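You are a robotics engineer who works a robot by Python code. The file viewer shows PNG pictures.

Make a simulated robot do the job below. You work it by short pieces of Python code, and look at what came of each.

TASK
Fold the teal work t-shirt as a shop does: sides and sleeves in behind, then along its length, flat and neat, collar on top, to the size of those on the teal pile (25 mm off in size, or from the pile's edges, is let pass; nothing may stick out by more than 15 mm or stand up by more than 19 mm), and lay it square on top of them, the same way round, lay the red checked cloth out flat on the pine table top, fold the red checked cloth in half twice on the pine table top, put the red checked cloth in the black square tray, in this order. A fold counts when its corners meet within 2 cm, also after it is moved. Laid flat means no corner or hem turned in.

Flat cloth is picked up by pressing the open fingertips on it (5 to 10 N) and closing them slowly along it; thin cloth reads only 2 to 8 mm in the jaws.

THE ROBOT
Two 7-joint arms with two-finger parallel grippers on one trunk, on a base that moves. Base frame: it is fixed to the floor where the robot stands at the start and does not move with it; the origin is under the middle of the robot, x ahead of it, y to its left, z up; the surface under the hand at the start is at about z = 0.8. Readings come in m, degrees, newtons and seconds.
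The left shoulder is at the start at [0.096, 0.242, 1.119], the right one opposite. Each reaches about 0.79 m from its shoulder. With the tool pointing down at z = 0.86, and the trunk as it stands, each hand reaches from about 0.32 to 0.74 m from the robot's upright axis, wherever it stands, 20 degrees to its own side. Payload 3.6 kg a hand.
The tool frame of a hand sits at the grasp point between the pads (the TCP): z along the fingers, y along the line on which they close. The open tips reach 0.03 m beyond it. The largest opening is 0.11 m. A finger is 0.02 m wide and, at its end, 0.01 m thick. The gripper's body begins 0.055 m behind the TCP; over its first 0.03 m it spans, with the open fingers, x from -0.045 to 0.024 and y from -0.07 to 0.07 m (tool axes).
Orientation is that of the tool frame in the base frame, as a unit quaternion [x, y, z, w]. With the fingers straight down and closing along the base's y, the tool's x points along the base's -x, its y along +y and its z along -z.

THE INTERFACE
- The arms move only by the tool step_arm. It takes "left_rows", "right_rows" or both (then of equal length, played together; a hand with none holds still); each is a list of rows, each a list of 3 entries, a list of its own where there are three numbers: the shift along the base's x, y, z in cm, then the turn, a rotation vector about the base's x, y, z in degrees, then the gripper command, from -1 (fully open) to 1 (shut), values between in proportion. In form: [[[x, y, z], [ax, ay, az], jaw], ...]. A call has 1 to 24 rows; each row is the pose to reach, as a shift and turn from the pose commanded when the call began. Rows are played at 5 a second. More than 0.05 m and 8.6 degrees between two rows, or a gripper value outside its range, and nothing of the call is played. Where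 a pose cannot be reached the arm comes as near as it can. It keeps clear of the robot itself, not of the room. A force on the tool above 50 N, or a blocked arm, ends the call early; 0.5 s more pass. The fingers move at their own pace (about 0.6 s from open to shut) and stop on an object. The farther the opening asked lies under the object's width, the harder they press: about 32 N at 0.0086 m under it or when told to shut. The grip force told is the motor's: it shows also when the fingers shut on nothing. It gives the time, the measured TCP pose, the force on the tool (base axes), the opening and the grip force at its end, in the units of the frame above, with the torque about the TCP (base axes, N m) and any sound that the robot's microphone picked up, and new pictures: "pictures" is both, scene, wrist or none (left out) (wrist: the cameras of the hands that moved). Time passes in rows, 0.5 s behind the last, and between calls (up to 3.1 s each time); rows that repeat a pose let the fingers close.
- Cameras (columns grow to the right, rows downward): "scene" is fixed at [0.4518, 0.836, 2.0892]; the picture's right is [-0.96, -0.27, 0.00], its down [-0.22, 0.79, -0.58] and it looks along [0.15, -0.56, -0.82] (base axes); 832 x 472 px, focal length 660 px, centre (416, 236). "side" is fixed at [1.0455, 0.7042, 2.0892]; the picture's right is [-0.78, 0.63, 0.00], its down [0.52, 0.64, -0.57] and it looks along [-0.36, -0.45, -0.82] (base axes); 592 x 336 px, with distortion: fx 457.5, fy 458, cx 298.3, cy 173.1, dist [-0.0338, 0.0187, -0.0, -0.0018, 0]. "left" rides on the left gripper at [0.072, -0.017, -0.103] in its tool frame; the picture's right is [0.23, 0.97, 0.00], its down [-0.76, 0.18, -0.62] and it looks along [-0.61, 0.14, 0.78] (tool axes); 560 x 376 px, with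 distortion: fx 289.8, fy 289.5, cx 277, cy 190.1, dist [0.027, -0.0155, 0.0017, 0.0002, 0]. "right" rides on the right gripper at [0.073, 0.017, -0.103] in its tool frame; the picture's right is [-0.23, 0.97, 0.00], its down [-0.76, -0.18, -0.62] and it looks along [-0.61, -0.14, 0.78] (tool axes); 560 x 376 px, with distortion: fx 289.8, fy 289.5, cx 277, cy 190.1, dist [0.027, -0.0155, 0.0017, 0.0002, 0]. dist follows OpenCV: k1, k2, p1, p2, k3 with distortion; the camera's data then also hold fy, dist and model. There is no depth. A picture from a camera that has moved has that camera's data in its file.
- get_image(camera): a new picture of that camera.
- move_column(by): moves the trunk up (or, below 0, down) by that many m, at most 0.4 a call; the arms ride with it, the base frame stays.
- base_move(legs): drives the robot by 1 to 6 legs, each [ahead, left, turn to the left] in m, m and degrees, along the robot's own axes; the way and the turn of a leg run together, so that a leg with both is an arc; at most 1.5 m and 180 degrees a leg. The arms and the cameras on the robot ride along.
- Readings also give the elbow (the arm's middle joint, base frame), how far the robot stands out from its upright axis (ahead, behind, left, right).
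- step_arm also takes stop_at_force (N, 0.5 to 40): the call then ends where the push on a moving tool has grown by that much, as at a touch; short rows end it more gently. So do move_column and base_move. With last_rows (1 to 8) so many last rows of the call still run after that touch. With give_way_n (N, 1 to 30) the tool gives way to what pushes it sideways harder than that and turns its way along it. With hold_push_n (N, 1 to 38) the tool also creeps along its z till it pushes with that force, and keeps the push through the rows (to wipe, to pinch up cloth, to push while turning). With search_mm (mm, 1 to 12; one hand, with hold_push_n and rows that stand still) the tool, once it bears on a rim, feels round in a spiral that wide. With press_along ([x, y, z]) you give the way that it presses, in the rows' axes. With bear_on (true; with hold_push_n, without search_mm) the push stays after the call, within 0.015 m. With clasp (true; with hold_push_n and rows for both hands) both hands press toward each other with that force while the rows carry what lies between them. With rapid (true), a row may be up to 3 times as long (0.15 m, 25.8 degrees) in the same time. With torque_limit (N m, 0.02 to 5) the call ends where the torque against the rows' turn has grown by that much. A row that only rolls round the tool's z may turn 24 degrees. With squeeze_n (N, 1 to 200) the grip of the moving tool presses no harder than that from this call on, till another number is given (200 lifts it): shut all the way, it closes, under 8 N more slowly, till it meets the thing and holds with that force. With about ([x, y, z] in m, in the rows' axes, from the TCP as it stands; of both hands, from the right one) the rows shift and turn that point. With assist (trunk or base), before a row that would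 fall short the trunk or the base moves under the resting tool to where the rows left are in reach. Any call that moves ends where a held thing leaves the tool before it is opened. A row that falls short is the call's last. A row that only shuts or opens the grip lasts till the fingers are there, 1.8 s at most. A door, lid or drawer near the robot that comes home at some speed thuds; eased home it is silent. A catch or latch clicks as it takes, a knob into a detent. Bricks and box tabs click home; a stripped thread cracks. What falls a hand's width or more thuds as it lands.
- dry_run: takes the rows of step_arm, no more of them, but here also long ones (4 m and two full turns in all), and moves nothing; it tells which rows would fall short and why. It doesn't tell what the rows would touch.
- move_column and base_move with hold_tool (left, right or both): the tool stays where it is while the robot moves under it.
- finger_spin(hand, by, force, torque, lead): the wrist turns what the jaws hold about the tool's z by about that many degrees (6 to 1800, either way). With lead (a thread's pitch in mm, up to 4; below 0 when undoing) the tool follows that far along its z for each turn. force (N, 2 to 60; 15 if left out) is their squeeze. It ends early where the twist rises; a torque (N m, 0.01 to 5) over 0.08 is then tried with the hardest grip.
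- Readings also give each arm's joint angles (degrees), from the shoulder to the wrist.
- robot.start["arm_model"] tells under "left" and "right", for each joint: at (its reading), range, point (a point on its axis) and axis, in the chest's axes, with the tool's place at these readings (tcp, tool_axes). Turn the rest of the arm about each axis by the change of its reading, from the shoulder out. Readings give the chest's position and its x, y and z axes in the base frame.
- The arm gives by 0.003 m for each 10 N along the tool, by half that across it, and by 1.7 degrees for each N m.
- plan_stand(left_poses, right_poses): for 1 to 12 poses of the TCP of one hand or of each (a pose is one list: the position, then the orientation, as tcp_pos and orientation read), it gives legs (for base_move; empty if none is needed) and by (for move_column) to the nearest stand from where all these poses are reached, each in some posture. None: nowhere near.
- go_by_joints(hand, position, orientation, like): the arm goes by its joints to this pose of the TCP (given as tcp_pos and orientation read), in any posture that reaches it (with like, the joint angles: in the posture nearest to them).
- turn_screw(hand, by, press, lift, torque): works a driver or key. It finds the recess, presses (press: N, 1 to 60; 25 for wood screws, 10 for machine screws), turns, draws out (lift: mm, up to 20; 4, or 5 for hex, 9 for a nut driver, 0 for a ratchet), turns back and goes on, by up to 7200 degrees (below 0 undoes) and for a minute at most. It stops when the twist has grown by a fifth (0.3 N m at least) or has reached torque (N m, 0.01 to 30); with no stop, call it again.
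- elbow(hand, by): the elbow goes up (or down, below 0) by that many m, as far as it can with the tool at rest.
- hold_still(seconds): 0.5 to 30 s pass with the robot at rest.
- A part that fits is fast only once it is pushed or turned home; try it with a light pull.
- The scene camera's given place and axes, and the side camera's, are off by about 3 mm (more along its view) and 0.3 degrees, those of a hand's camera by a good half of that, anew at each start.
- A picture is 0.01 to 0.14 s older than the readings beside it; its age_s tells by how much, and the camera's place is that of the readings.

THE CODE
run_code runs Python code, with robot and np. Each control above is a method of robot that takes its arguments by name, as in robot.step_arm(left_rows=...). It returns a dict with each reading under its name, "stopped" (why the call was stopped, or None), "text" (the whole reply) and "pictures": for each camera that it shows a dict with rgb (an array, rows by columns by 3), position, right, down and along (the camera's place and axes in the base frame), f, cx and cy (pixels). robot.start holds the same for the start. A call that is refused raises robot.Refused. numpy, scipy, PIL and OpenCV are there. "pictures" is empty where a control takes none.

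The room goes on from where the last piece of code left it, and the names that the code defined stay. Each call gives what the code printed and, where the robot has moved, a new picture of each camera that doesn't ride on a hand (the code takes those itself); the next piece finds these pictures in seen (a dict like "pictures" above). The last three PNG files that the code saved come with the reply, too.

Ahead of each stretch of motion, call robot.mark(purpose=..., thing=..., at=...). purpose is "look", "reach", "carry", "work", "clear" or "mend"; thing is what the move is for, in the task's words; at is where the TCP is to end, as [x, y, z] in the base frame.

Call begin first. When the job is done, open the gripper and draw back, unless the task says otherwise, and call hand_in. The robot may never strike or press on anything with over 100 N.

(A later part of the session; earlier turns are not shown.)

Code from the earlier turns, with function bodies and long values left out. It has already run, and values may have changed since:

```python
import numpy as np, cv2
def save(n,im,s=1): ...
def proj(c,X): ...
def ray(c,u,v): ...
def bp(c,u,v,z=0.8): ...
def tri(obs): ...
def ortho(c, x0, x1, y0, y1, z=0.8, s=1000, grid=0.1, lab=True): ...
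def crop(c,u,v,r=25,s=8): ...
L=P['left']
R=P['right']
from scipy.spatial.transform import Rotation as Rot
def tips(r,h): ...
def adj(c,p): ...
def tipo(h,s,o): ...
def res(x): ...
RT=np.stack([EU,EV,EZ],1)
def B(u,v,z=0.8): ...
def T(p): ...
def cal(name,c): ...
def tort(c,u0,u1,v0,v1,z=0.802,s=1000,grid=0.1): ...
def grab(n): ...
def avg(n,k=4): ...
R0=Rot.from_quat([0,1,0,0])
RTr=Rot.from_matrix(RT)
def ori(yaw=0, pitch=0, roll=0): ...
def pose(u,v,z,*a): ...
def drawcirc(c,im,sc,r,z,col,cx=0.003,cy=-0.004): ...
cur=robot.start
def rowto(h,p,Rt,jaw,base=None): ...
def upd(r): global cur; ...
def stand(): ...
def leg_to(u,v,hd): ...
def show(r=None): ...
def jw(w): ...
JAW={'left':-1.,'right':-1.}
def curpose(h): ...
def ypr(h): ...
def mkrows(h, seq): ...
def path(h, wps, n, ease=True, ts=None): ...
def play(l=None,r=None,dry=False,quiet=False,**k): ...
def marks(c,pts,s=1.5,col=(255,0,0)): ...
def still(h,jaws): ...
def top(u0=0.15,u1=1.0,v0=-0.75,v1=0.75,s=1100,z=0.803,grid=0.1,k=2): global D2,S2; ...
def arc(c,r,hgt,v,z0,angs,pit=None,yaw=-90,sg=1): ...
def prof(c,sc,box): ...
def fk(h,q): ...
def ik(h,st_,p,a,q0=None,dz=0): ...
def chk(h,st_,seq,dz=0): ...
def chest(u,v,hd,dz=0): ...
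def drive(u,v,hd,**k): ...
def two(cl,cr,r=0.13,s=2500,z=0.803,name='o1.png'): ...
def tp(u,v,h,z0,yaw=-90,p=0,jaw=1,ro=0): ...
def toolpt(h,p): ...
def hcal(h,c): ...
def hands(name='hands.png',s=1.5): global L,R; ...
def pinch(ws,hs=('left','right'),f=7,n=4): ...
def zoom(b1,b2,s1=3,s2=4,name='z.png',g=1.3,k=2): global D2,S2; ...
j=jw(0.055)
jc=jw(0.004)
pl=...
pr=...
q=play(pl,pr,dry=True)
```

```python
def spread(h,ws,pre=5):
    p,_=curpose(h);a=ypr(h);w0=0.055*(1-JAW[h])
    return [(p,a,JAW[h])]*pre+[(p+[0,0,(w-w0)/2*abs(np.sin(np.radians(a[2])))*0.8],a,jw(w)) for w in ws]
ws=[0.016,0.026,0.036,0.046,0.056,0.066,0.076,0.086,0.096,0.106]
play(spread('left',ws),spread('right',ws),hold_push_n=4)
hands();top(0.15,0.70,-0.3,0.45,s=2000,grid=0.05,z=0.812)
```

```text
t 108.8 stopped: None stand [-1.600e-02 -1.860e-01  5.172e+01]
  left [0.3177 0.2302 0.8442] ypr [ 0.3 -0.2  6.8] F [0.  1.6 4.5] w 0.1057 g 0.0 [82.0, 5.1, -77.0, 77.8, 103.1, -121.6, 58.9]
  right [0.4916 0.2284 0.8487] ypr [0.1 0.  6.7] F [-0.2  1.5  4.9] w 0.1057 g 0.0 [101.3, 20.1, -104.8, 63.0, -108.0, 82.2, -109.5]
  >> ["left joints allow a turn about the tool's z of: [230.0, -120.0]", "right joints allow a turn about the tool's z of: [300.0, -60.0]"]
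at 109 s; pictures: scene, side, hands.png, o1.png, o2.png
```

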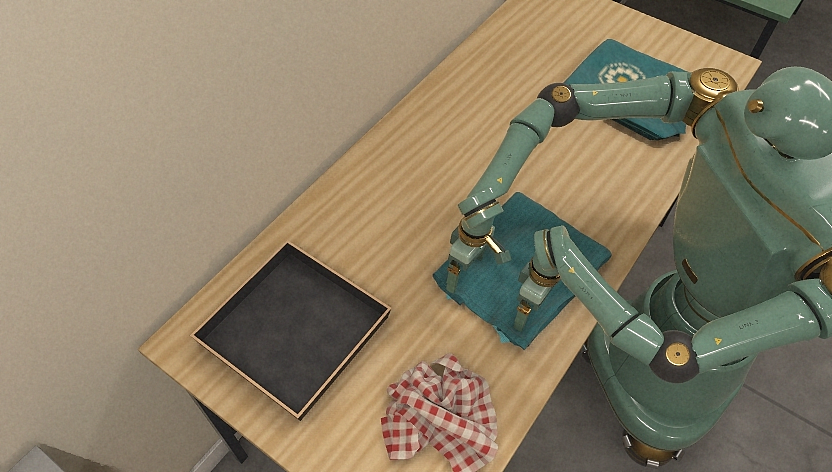

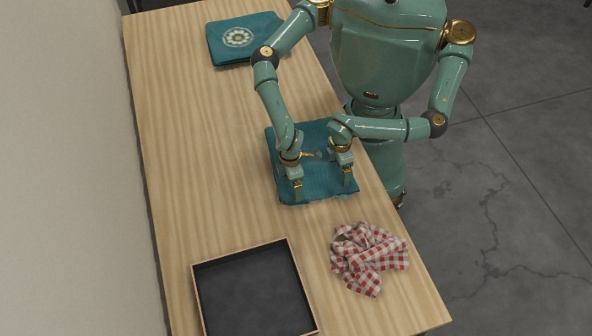

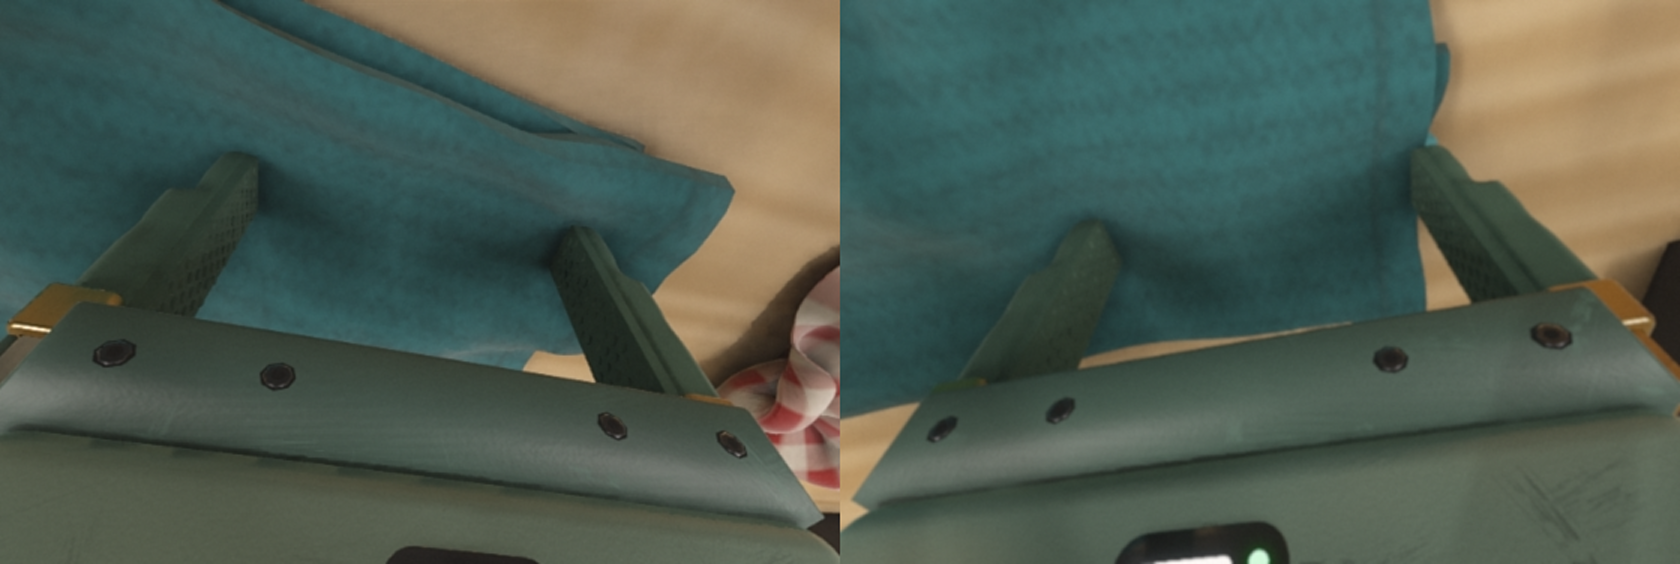

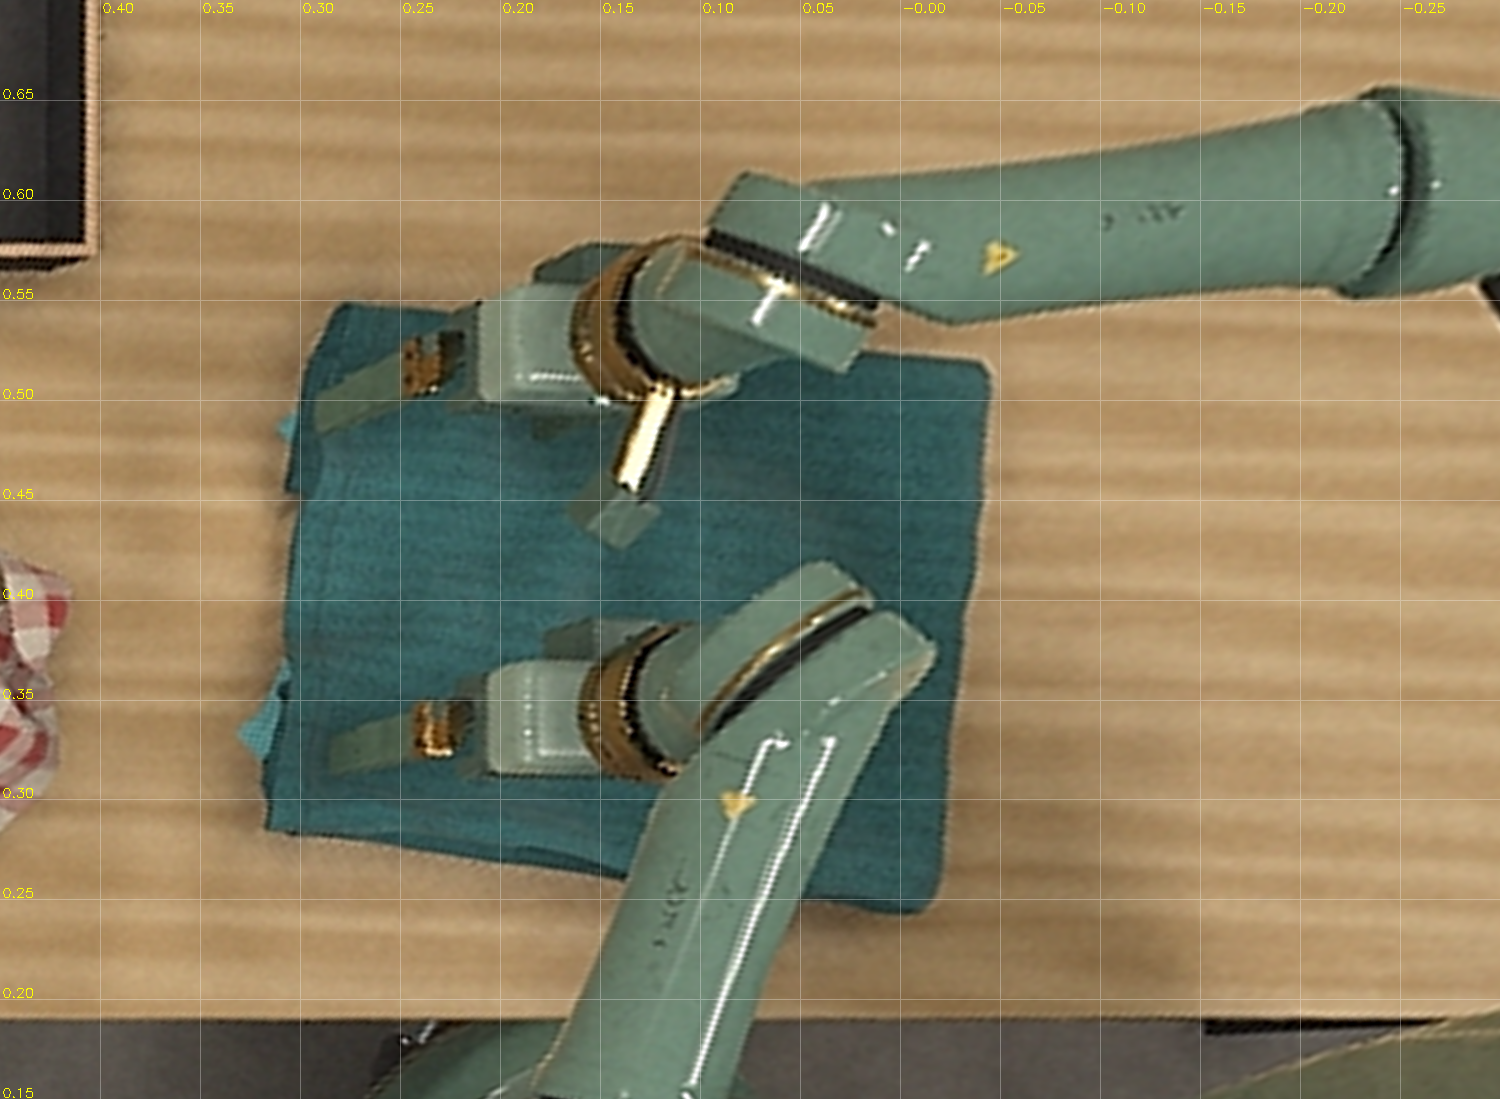

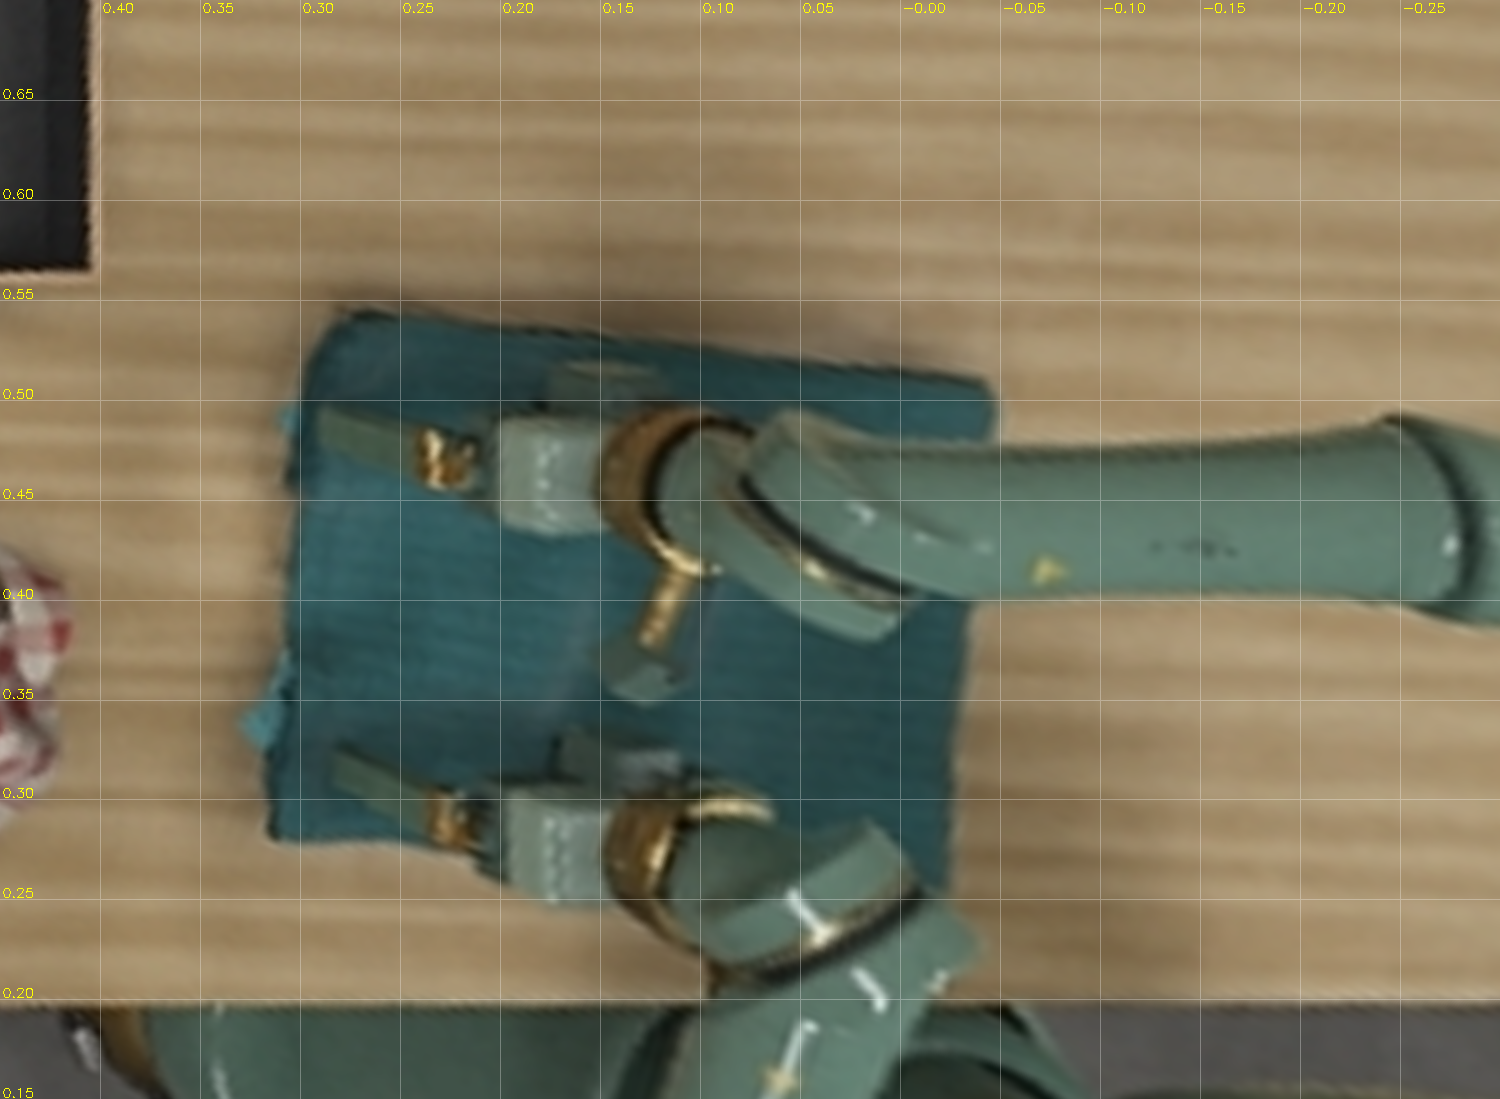

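```python
def toypr(Rq):
    e=(RTr.inv()*Rq*R0.inv()).as_euler('zyx',degrees=True);return np.array([e[0],-e[1],e[2]])
def ease(n): 
    s=np.arange(1,n+1)/n;return 0.5*s+0.5*(0.5-0.5*np.cos(np.pi*s))
def rigid(h,c,ang,sh,n):
    p,q=curpose(h);c=np.array([*c,0]);out=[]
    for s in ease(n):
        Rz=Rot.from_euler('z',ang*s,degrees=True)
        out.append((c+Rz.apply(p-c)+np.array(sh)*s,toypr(Rz*q),JAW[h]))
    return out
def R2(a): a=np.radians(a);return np.array([[np.cos(a),-np.sin(a)],[np.sin(a),np.cos(a)]])
poly=np.array([[0.285,0.316],[0.547,0.285],[0.516,-0.045],[0.243,-0.016]])
mid=(curpose('left')[0]+curpose('right')[0])[:2]/2
sh=np.array([0.005,0.005]);ang=-31.7
for s in(0.5,1): print(((poly-mid)@R2(ang*s).T+mid+sh*s).round(3).tolist())
p1=(poly-mid)@R2(ang).T+mid+sh
x,y,h=stand();loc=(p1-[x,y])@R2(h);print('robot frame',loc.round(3).tolist())
ut=0.143-loc[2:,0].mean();vt=-0.13-loc[:,1].mean();print(ut,vt)
lg=leg_to(ut,vt,0)
for s in np.linspace(0,1,6):
    dh=lg[2]*s;a=h+dh/2;k=np.sinc(np.radians(dh/2)/np.pi)*s
    o=np.array([x,y])+k*R2(a)@lg[:2];print(o.round(3),(loc@R2(h+dh).T+o).round(3).tolist())
play(rigid('left',mid,ang,[*sh,0],12),rigid('right',mid,ang,[*sh,0],12),dry=True)
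for u0 in(-0.30,-0.34):
  for h_,v in(('left',0.1),('right',-0.1)):
    chk(h_,(u0,0,0),[((0.3,v,0.92),(-90,20,0)),((0.12,v,0.86),(-90,60,0)),((0.155,v,0.815),(-90,70,0)),((0.2,v,1.0),(-90,40,0)),((0.2,v,1.17),(-90,15,0))])
for h_,v in(('left',0.1),('right',-0.1)):
    chk(h_,(-0.05,0,0),[((0.3,v,1.17),(-90,15,0)),((0.45,v,1.02),(-90,0,0)),((0.585,v,0.875),(-90,-10,0))])
```

```text
[[0.316, 0.348], [0.559, 0.246], [0.439, -0.062], [0.185, 0.04]]
[[0.353, 0.371], [0.56, 0.207], [0.36, -0.058], [0.143, 0.111]]
robot frame [[0.666, 0.055], [0.665, -0.209], [0.334, -0.216], [0.331, 0.059]]
-0.18940067209756986 -0.05256820156994388
[-0.016 -0.186] [[0.353, 0.371], [0.56, 0.207], [0.36, -0.058], [0.143, 0.111]]
[-0.059 -0.173] [[0.404, 0.309], [0.578, 0.11], [0.334, -0.114], [0.151, 0.09]]
[-0.099 -0.152] [[0.443, 0.238], [0.578, 0.012], [0.298, -0.165], [0.154, 0.069]]
[-0.135 -0.125] [[0.468, 0.162], [0.561, -0.085], [0.253, -0.208], [0.154, 0.048]]
[-0.166 -0.091] [[0.479, 0.083], [0.526, -0.177], [0.201, -0.243], [0.15, 0.026]]
[-0.189 -0.053] [[0.476, 0.003], [0.476, -0.261], [0.144, -0.268], [0.142, 0.006]]
every row is in reach
   left (0.3, 0.1, 0.92) (-90, 20, 0) [  83.   22.  -67.   90.   93. -117.    8.] 0.0 0.0
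   left (0.12, 0.1, 0.86) (-90, 60, 0) [  58.   33.  -91.  138.   33. -132.   45.] 0.0 0.0
   left (0.155, 0.1, 0.815) (-90, 70, 0) [  63.   32. -104.  124.   14. -119.   50.] 0.0 0.0
   left (0.2, 0.1, 1.0) (-90, 40, 0) [ 100.   33.  -82.  127.   94. -121.   40.] 0.0 0.0
   left (0.2, 0.1, 1.17) (-90, 15, 0) [ 127.   26.  -79.   94.  149. -132.   29.] 0.0 0.0
   right (0.3, -0.1, 0.92) (-90, 20, 0) [ 105.   25.  -98.   90. -132.   90.  -48.] 0.0 0.0
   right (0.12, -0.1, 0.86) (-90, 60, 0) [ 133.  -19. -144.  135. -161.   97.   50.] 19.5 9.2
   right (0.155, -0.1, 0.815) (-90, 70, 0) [ 122.  -15. -144.  122. -161.  102.   38.] 35.2 19.9
   right (0.2, -0.1, 1.0) (-90, 40, 0) [ 143.   23. -127.  127. -134.   72.    1.] 0.0 0.0
   right (0.2, -0.1, 1.17) (-90, 15, 0) [ 149.   25. -109.   94.  -93.  102.  -58.] 0.0 0.0
   left (0.3, 0.1, 0.92) (-90, 20, 0) [  86.   18.  -68.   78.   91. -111.   -2.] 0.0 0.0
   left (0.12, 0.1, 0.86) (-90, 60, 0) [  59.   33.  -86.  132.   31. -122.   37.] 0.0 0.0
   left (0.155, 0.1, 0.815) (-90, 70, 0) [  62.   32.  -98.  119.   11. -108.   42.] 0.0 0.0
   left (0.2, 0.1, 1.0) (-90, 40, 0) [  97.   32.  -79.  119.   89. -117.   31.] 0.0 0.0
   left (0.2, 0.1, 1.17) (-90, 15, 0) [ 125.   23.  -79.   85.  145. -133.   22.] 0.0 0.0
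   right (0.3, -0.1, 0.92) (-90, 20, 0) [ 106.   20.  -99.   78. -127.   86.  -54.] 0.0 0.0
   right (0.12, -0.1, 0.86) (-90, 60, 0) [ 131.   -9. -144.  129. -161.   91.   40.] 18.0 11.0
   right (0.155, -0.1, 0.815) (-90, 70, 0) [ 120.   -9. -144.  115. -161.   94.   31.] 30.2 21.1
   right (0.2, -0.1, 1.0) (-90, 40, 0) [ 140.   23. -127.  119. -132.   69.   -5.] 0.0 0.0
   right (0.2, -0.1, 1.17) (-90, 15, 0) [ 146.   21. -110.   85.  -94.  102.  -64.] 0.0 0.0
   left (0.3, 0.1, 1.17) (-90, 15, 0) [ 143.   32.  -81.  122.  161. -120.   44.] 0.0 0.0
   left (0.45, 0.1, 1.02) (-90, 0, 0) [ 112.   27.  -87.   97.  141. -119.   21.] 0.0 0.0
   left (0.585, 0.1, 0.875) (-90, -10, 0) [  96.    1.  -88.   30.  129. -116.  -22.] 0.0 0.0
   right (0.3, -0.1, 1.17) (-90, 15, 0) [144.  33. -82. 122. -99. 118. -38.] 0.0 0.0
   right (0.45, -0.1, 1.02) (-90, 0, 0) [ 122.   27.  -99.   97. -107.  107.  -55.] 0.0 0.0
   right (0.585, -0.1, 0.875) (-90, -10, 0) [ 101.   -0. -107.   30. -106.  109.  -96.] 0.0 0.0
at 109 s; pictures: scene, side
```

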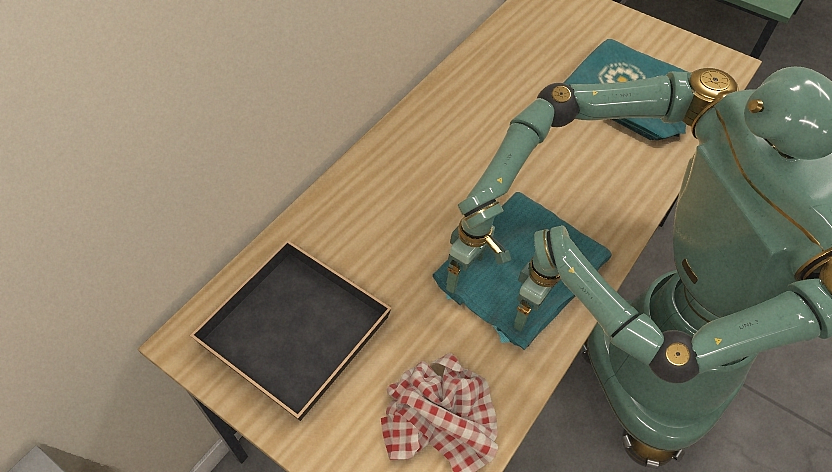

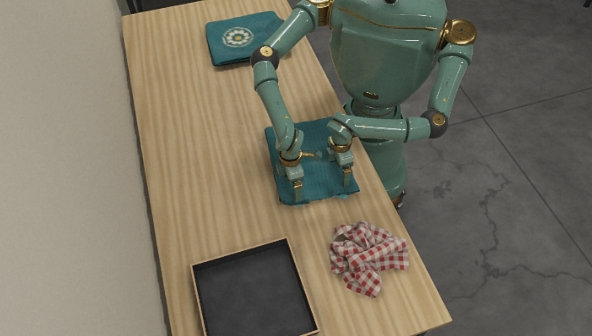

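```python
def ori2(pitch,inw):
    # closing axis in the u-z plane; fingers turned sideways by inw (to +v) about the closing axis
    return toypr(ori(-90,pitch,0)*Rot.from_euler('y',-inw,degrees=True))
print(T(ori(*ori2(90,20)).apply([0,0,1])),T(ori(*ori2(90,20)).apply([0,1,0])))
def ikpath(h,st_,seq,dz=0,q=None):
    worst=0
    for p,a in seq:
        q,e1,e2=ik(h,st_,p,a,q,dz);worst=max(worst,e1+e2)
    return q,worst
for u0 in(-0.34,-0.42):
  for lat in(-0.1,-0.2):
    for inw in(0,15,25):
      for pit in(55,65):
        seq=[((0.3,lat,0.92),ori2(20,inw/2)),((0.14,lat,0.87),ori2(pit-10,inw)),((0.155,lat,0.82),ori2(pit,inw))]
        q,w=ikpath('right',(u0,0,0),seq);print(u0,lat,inw,pit,q.round(0),round(w,1))
```

```text
[ 9.39692621e-01 -3.42020143e-01 -5.55111512e-17] [5.18171770e-17 1.99115063e-17 1.00000000e+00]
-0.34 -0.1 0 55 [ 122.   -1. -144.  118. -161.   81.   30.] 26.1
-0.34 -0.1 0 65 [ 121.   -6. -144.  116. -161.   90.   31.] 42.3
-0.34 -0.1 15 55 [ 118.   -6. -144.  114. -161.   97.   27.] 8.7
-0.34 -0.1 15 65 [ 117.  -10. -144.  112. -161.  104.   28.] 24.4
-0.34 -0.1 25 55 [ 114.   -8. -143.  109. -161.  108.   20.] 0.0
-0.34 -0.1 25 65 [ 113.  -12. -144.  107. -161.  113.   23.] 13.4
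-0.34 -0.2 0 55 [ 123.   27. -144.  123. -161.   70.   13.] 40.1
-0.34 -0.2 0 65 [ 123.   20. -144.  122. -161.   78.   16.] 58.7
-0.34 -0.2 15 55 [ 119.   13. -144.  120. -161.   92.   17.] 30.3
-0.34 -0.2 15 65 [ 119.    8. -144.  118. -161.   99.   21.] 47.0
-0.34 -0.2 25 55 [ 117.    8. -144.  116. -161.  103.   16.] 21.1
-0.34 -0.2 25 65 [ 116.    4. -144.  114. -161.  108.   20.] 36.6
-0.42 -0.1 0 55 [ 118.    5. -144.  104. -161.   68.   24.] 17.2
-0.42 -0.1 0 65 [ 118.    1. -144.  102. -161.   76.   24.] 33.3
-0.42 -0.1 15 55 [ 115.   -2. -144.  100. -161.   86.   20.] 3.4
-0.42 -0.1 15 65 [ 114.   -5. -144.   97. -161.   92.   20.] 19.0
-0.42 -0.1 25 55 [ 110.   -3. -140.   94. -161.   99.    9.] 0.0
-0.42 -0.1 25 65 [ 110.   -8. -144.   92. -161.  101.   16.] 10.0
-0.42 -0.2 0 55 [ 120.   26. -144.  108. -161.   58.   12.] 27.1
-0.42 -0.2 0 65 [ 120.   22. -144.  107. -161.   63.   13.] 44.7
-0.42 -0.2 15 55 [ 117.   16. -144.  106. -161.   80.   12.] 18.8
-0.42 -0.2 15 65 [ 116.   12. -144.  103. -161.   85.   15.] 35.1
-0.42 -0.2 25 55 [ 114.   10. -144.  102. -161.   91.   10.] 11.6
-0.42 -0.2 25 65 [ 114.    7. -144.   99. -161.   96.   14.] 26.7
at 109 s; pictures: none, as the robot has not moved
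```

```python
p,Rm,_=fk('right',[63,32,-104,124,14,-119,50]);c0,Rc=chest(-0.3,0,0);print(c0+Rc@p,toypr(Rot.from_matrix(RT@Rc@Rm)))
robot.mark(purpose='carry',thing='teal work t-shirt, turn it and slide it to the table edge for a grip',at=B(0.40,-0.13,0.846).tolist())
sh=np.array([0.025,-0.012]);ang=-31.7
pl=rigid('left',mid,ang,[*sh,0],12);pr=rigid('right',mid,ang,[*sh,0],12)
q=play(pl,pr,dry=True)
if 'every row' in q['text']: play(pl,pr,hold_push_n=4)
top(0.1,0.70,-0.3,0.5,s=1800,grid=0.05,z=0.812)
```

```text
[ 0.15654102 -0.10104947  0.814428  ] [90.08380046 70.09220716 -0.32769161]
every row is in reach
t 111.8 stopped: None stand [-1.600e-02 -1.860e-01  5.172e+01]
  left [0.3554 0.2622 0.8459] ypr [-31.2   3.4   5.6] F [-0.4 -1.3  2.4] w 0.1063 g 0.7 [81.2, 0.1, -70.4, 63.8, 94.9, -115.6, 13.0]
  right [0.5036 0.1711 0.8489] ypr [-31.2   3.4   5.5] F [1.5 1.3 3.5] w 0.1057 g 0.1 [102.6, 31.1, -105.3, 80.1, -115.8, 83.6, -71.0]
  >> ["left joints allow a turn about the tool's z of: [180.0, -160.0]", "right joints allow a turn about the tool's z of: [260.0, -100.0]"]
at 114 s; pictures: scene, side, o1.png, o2.png
```

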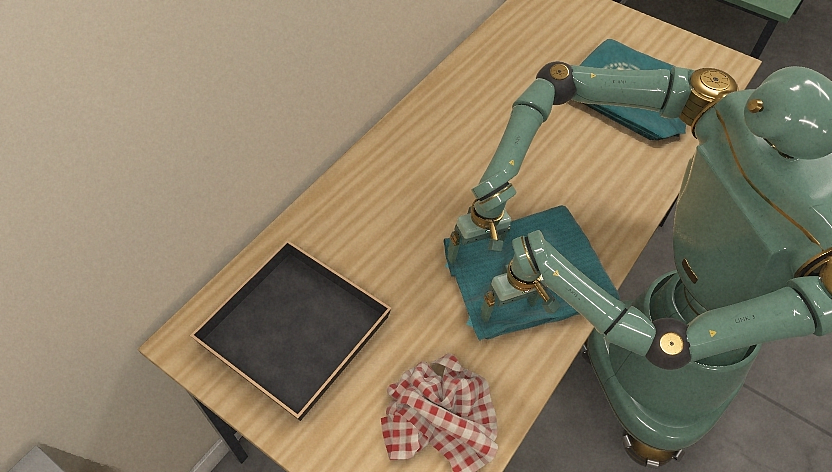

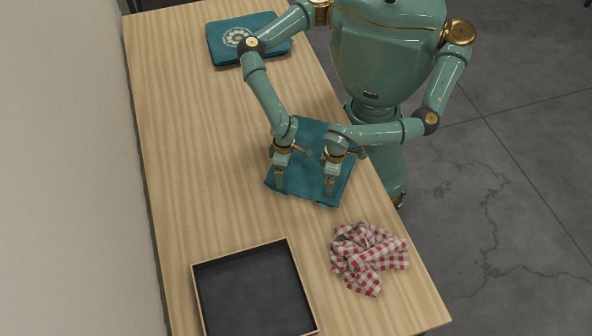

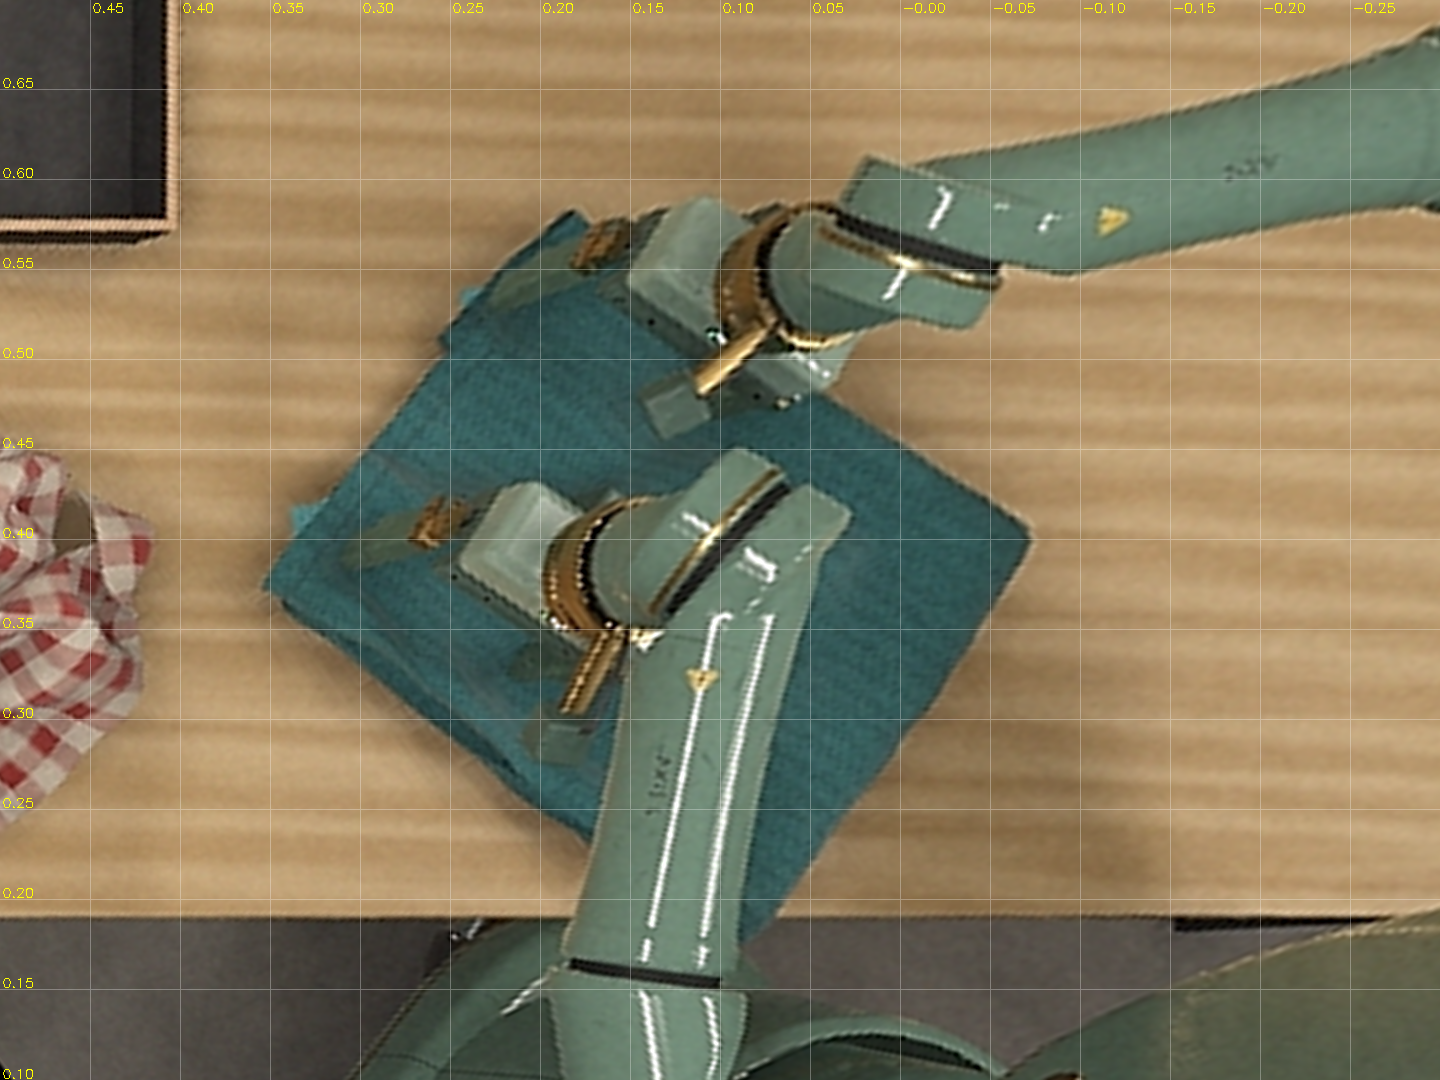

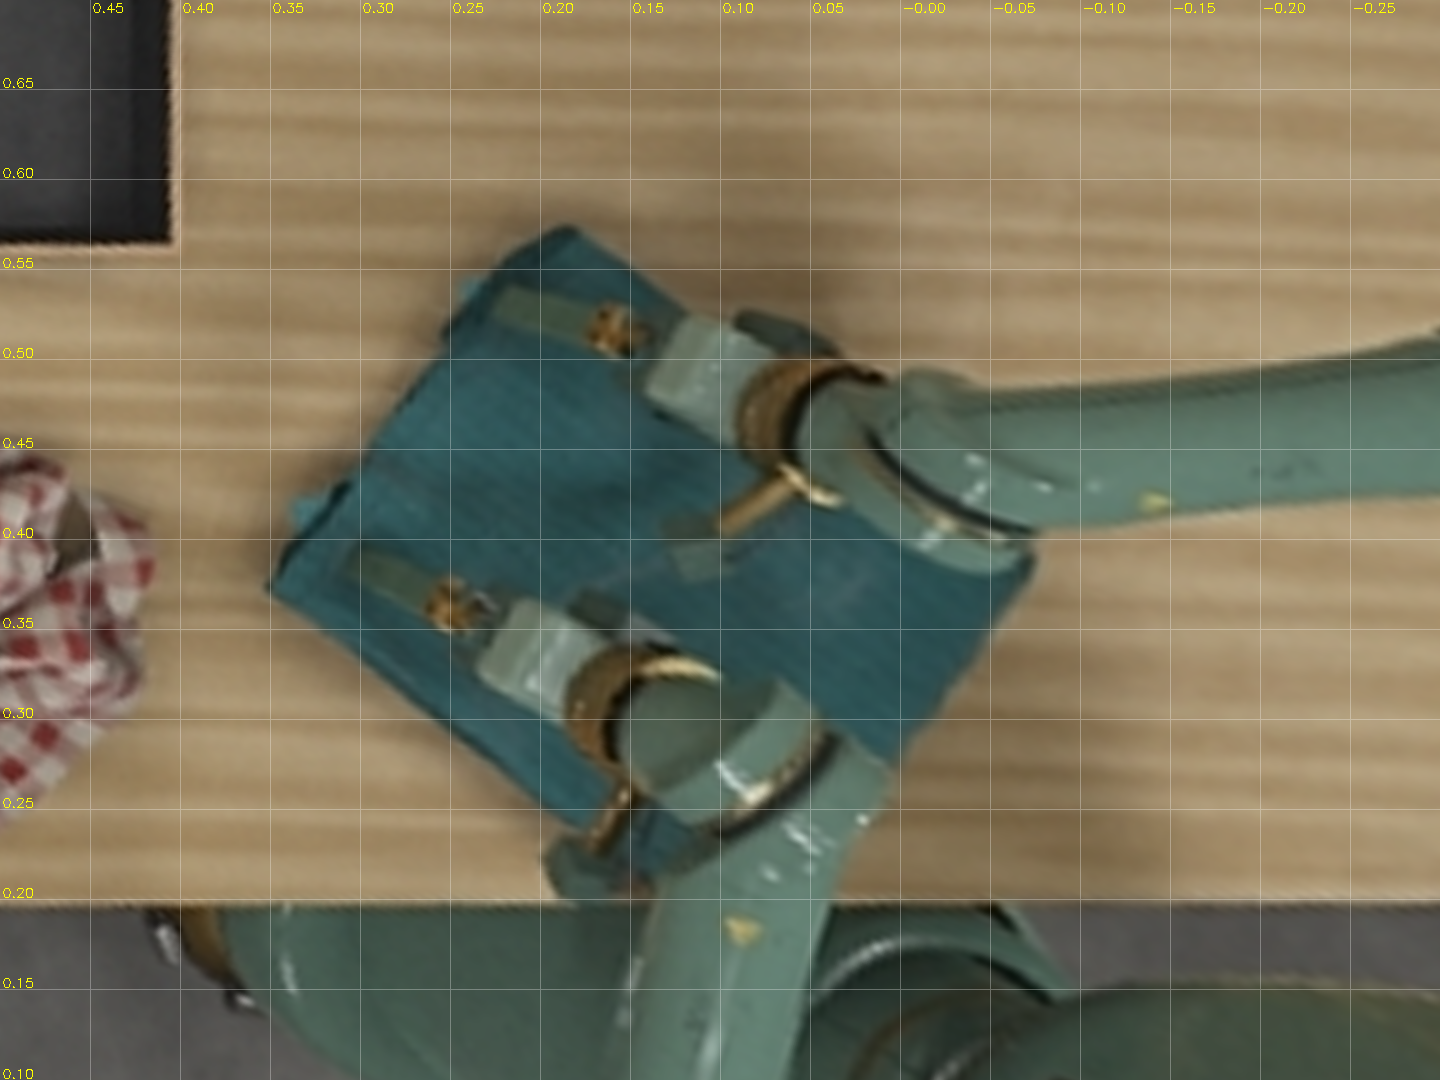

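```python
poly=np.array([[0.372,0.352],[0.577,0.185],[0.395,-0.073],[0.172,0.08]])
x,y,h=stand();loc=(poly-[x,y])@R2(h);hf=h-54.5
w=loc@R2(hf).T;ut=0.143-w[2:,0].mean();vt=-0.14-w[:,1].mean();print(ut,vt,hf)
play(still('left',[JAW['left']]*3),still('right',[JAW['right']]*3),hold_push_n=5,bear_on=True)
q=drive(ut,vt,hf);print(q['text'][-300:])
top(0.05,0.70,-0.75,0.15,s=1700,grid=0.05,z=0.812)
```

```text
-0.18496577517662563 -0.005702188084564241 -2.780000000000001
t 115.6 stopped: None stand [-1.600e-02 -1.860e-01  5.172e+01]
  left [0.3559 0.2623 0.8451] ypr [-31.2   3.4   5.6] F [-1.3 -1.4  3.7] w 0.1063 g 0.2 [81.2, 0.0, -70.4, 63.5, 94.7, -115.5, 12.8]
  right [0.5036 0.1701 0.8484] ypr [-31.1   3.4   5.5] F [1.3 2.  5. ] w 0.1056 g 0.0 [102.6, 31.2, -105.3, 80.3, -115.8, 83.5, -70.9]
  >> ["left joints allow a turn about the tool's z of: [180.0, -160.0]", "right joints allow a turn about the tool's z of: [260.0, -100.0]"]
t 131.6 stopped: None stand [-0.187 -0.009 -3.28 ]
  left [ 0.3974 -0.053   0.8448] ypr [-86.5   6.5   0.6] F [0.2 1.7 4.6] w 0.106 g 0.0 [81.1, 0.1, -70.4, 63.7, 94.6, -115.5, 12.6]
  right [ 0.4063 -0.2271  0.8484] ypr [-86.4   6.4   0.4] F [0.7 1.1 5.5] w 0.1058 g 0.0 [102.5, 31.2, -105.3, 80.3, -115.8, 83.5, -70.6]
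]
right_elbow: [0.012, -0.441, 1.11]
trunk travel left (down, up): [-0.234, 0.529]
robot x, y, heading: [-0.1781, 0.0587, -24.3]
stands out: [0.67, 0.31, 0.3, 0.45]
chest position: [-0.1075, 0.0283, 1.1206]
chest axes: [[0.8915, -0.3998, -0.2131], [0.4092, 0.9125, -0.0001], [0.1945, -0.0871, 0.977]]
at 132 s; pictures: scene, side, o1.png, o2.png
```

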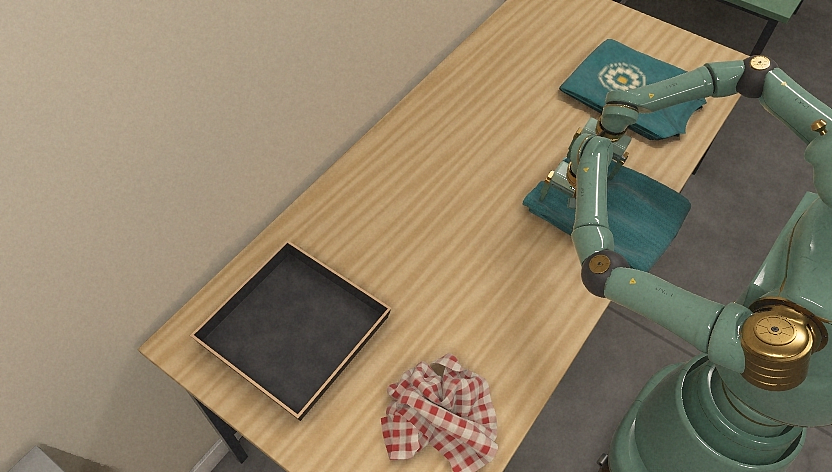

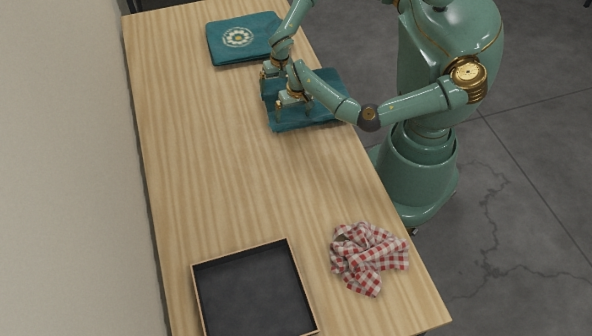

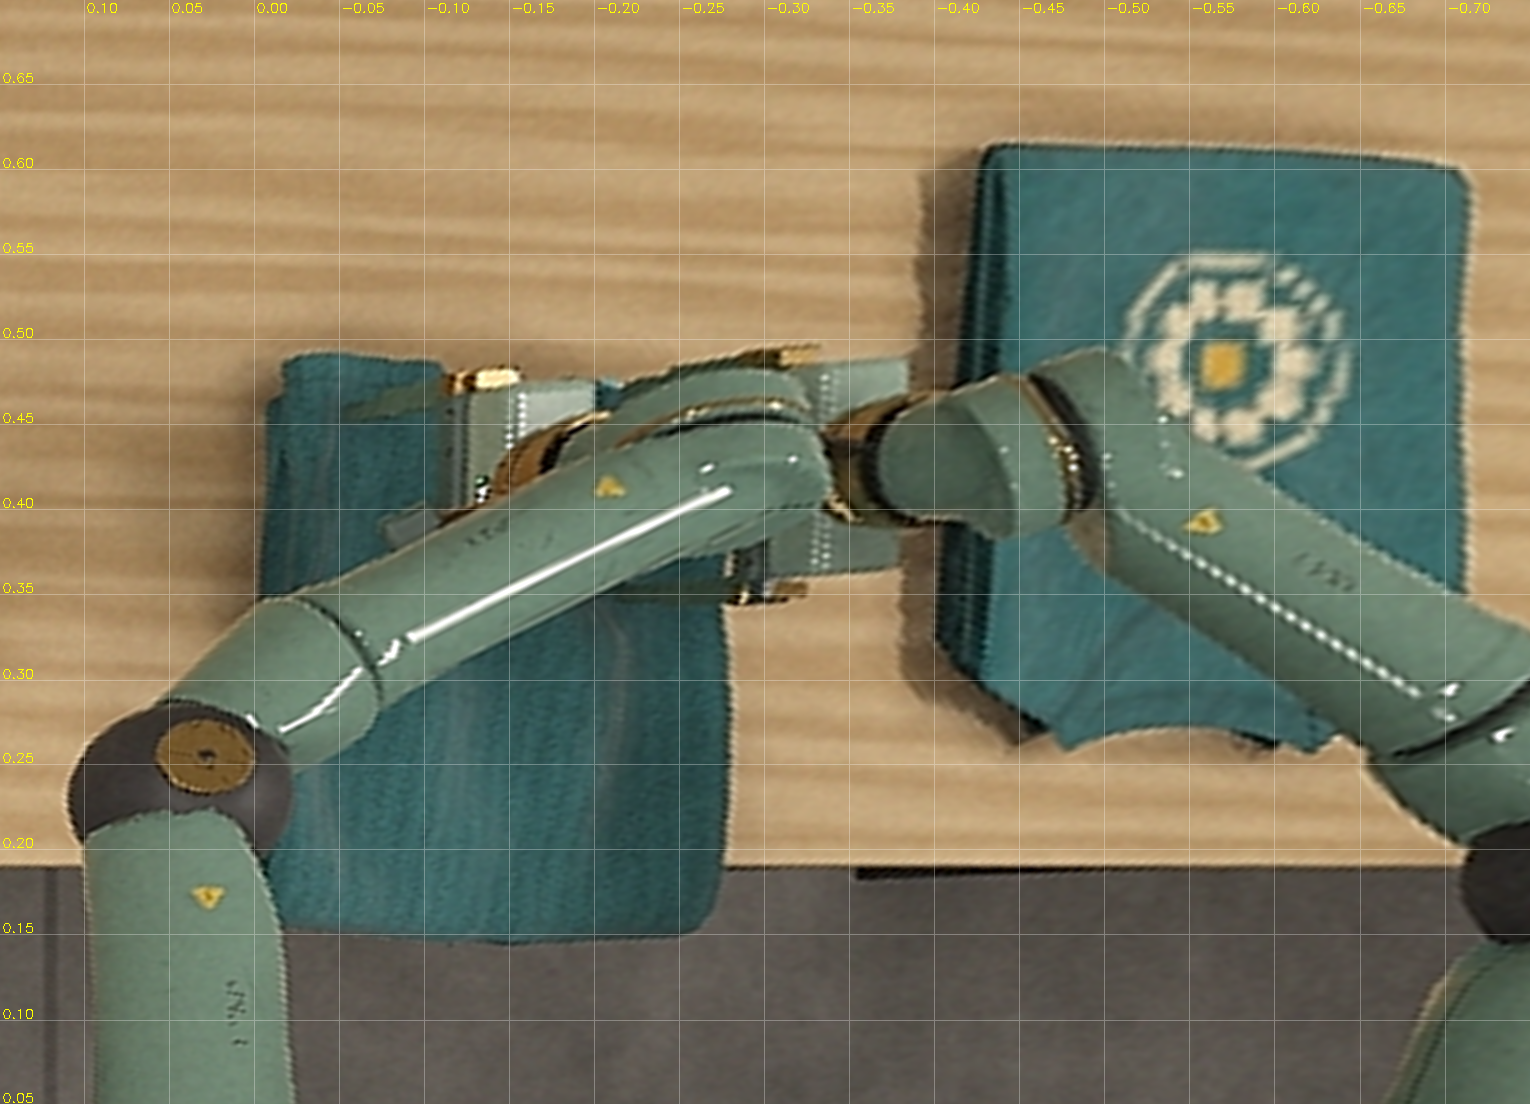

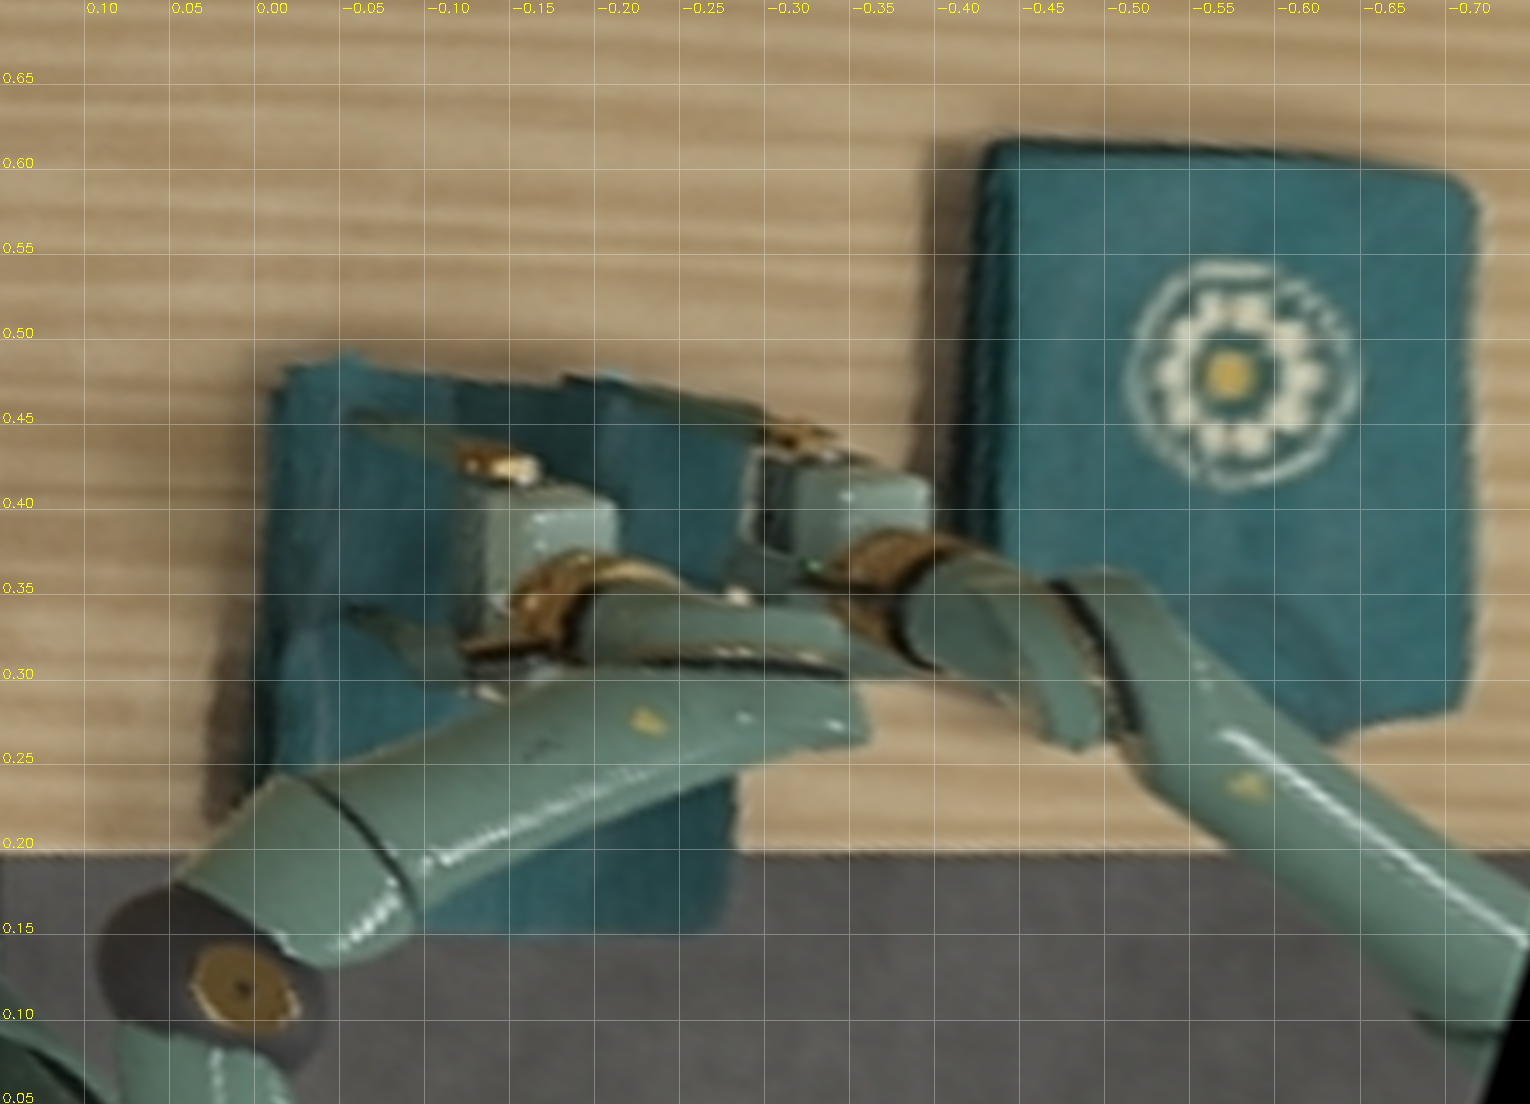

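```python
robot.mark(purpose='reach',thing='teal work t-shirt, folded end',at=B(0.155,-0.04,0.815).tolist())
j=jw(0.07)
pl=path('left',[(0.395,-0.04,0.885,-88,10,0,JAW['left']),(0.385,0.02,0.94,-90,25,0,j)],6)
pr=path('right',[(0.404,-0.227,0.885,-88,10,0,JAW['right']),(0.395,-0.20,0.95,-80,20,0,j)],6)
q=play(pl,pr,dry=True)
if 'every row' in q['text']:
    play(pl,pr,quiet=True)
    drive(-0.36,-0.138,0)
top(0.05,0.70,-0.75,0.15,s=1700,grid=0.05,z=0.812)
qg,e1,e2=ik('right',stand(),(0.075,-0.238,0.865),(90,62,0),[63,32,-90,130,25,-119,45]);print(qg.round(0),e1,e2)
qa=np.array(cur['right_joint angles']);c0,Rc=chest(*stand())
for s in np.linspace(0,1,9):
    p,Rm,pts=fk('right',qa+(qg-qa)*s);print((c0+Rc@(p+Rm@[0,0,0.03])).round(3),(c0+Rc@(p+Rm@[0.073,0.017,-0.103])).round(3),(c0+Rc@pts[3]).round(3))
```

```text
every row is in reach
  >> ["left joints allow a turn about the tool's z of: [200.0, -140.0]", "right joints allow a turn about the tool's z of: [260.0, -110.0]"]
t 135.7 stopped: None stand [-0.361 -0.14  -0.18 ]
  left [ 0.2061 -0.0818  0.9403] ypr [-86.7  25.1   1.6] F [-0.3 -0.3 -0.8] w 0.0699 g 0.1 [86.5, 19.1, -71.2, 98.8, 94.6, -123.2, 26.0]
  right [ 0.2277 -0.3009  0.9498] ypr [-76.8  19.7   1.3] F [-0.1 -0.6  0.3] w 0.0699 g 0.1 [114.1, 35.4, -103.7, 97.9, -123.5, 85.3, -63.0]
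[  59.   32.  -90.  136.   30. -129.   42.] 0.0005322264655856542 0.0002936300560581791
[ 0.238 -0.301  0.926] [ 0.193 -0.229  1.052] [-0.003 -0.54   1.168]
[ 0.186 -0.188  0.898] [ 0.157 -0.182  1.048] [ 0.002 -0.538  1.136]
[ 0.134 -0.097  0.921] [ 0.135 -0.162  1.059] [ 0.004 -0.536  1.104]
[ 0.112 -0.049  0.969] [ 0.132 -0.168  1.063] [ 1.000e-03 -5.340e-01  1.072e+00]
[ 0.126 -0.047  1.004] [ 0.134 -0.194  1.042] [-0.005 -0.533  1.04 ]
[ 0.154 -0.079  0.998] [ 0.123 -0.228  0.998] [-0.015 -0.531  1.009]
[ 0.166 -0.13   0.953] [ 0.088 -0.261  0.947] [-0.029 -0.529  0.98 ]
[ 0.146 -0.187  0.894] [ 0.034 -0.289  0.911] [-0.046 -0.527  0.952]
[ 0.102 -0.238  0.851] [-0.024 -0.311  0.898] [-0.067 -0.525  0.926]
at 136 s; pictures: scene, side, o1.png, o2.png
```

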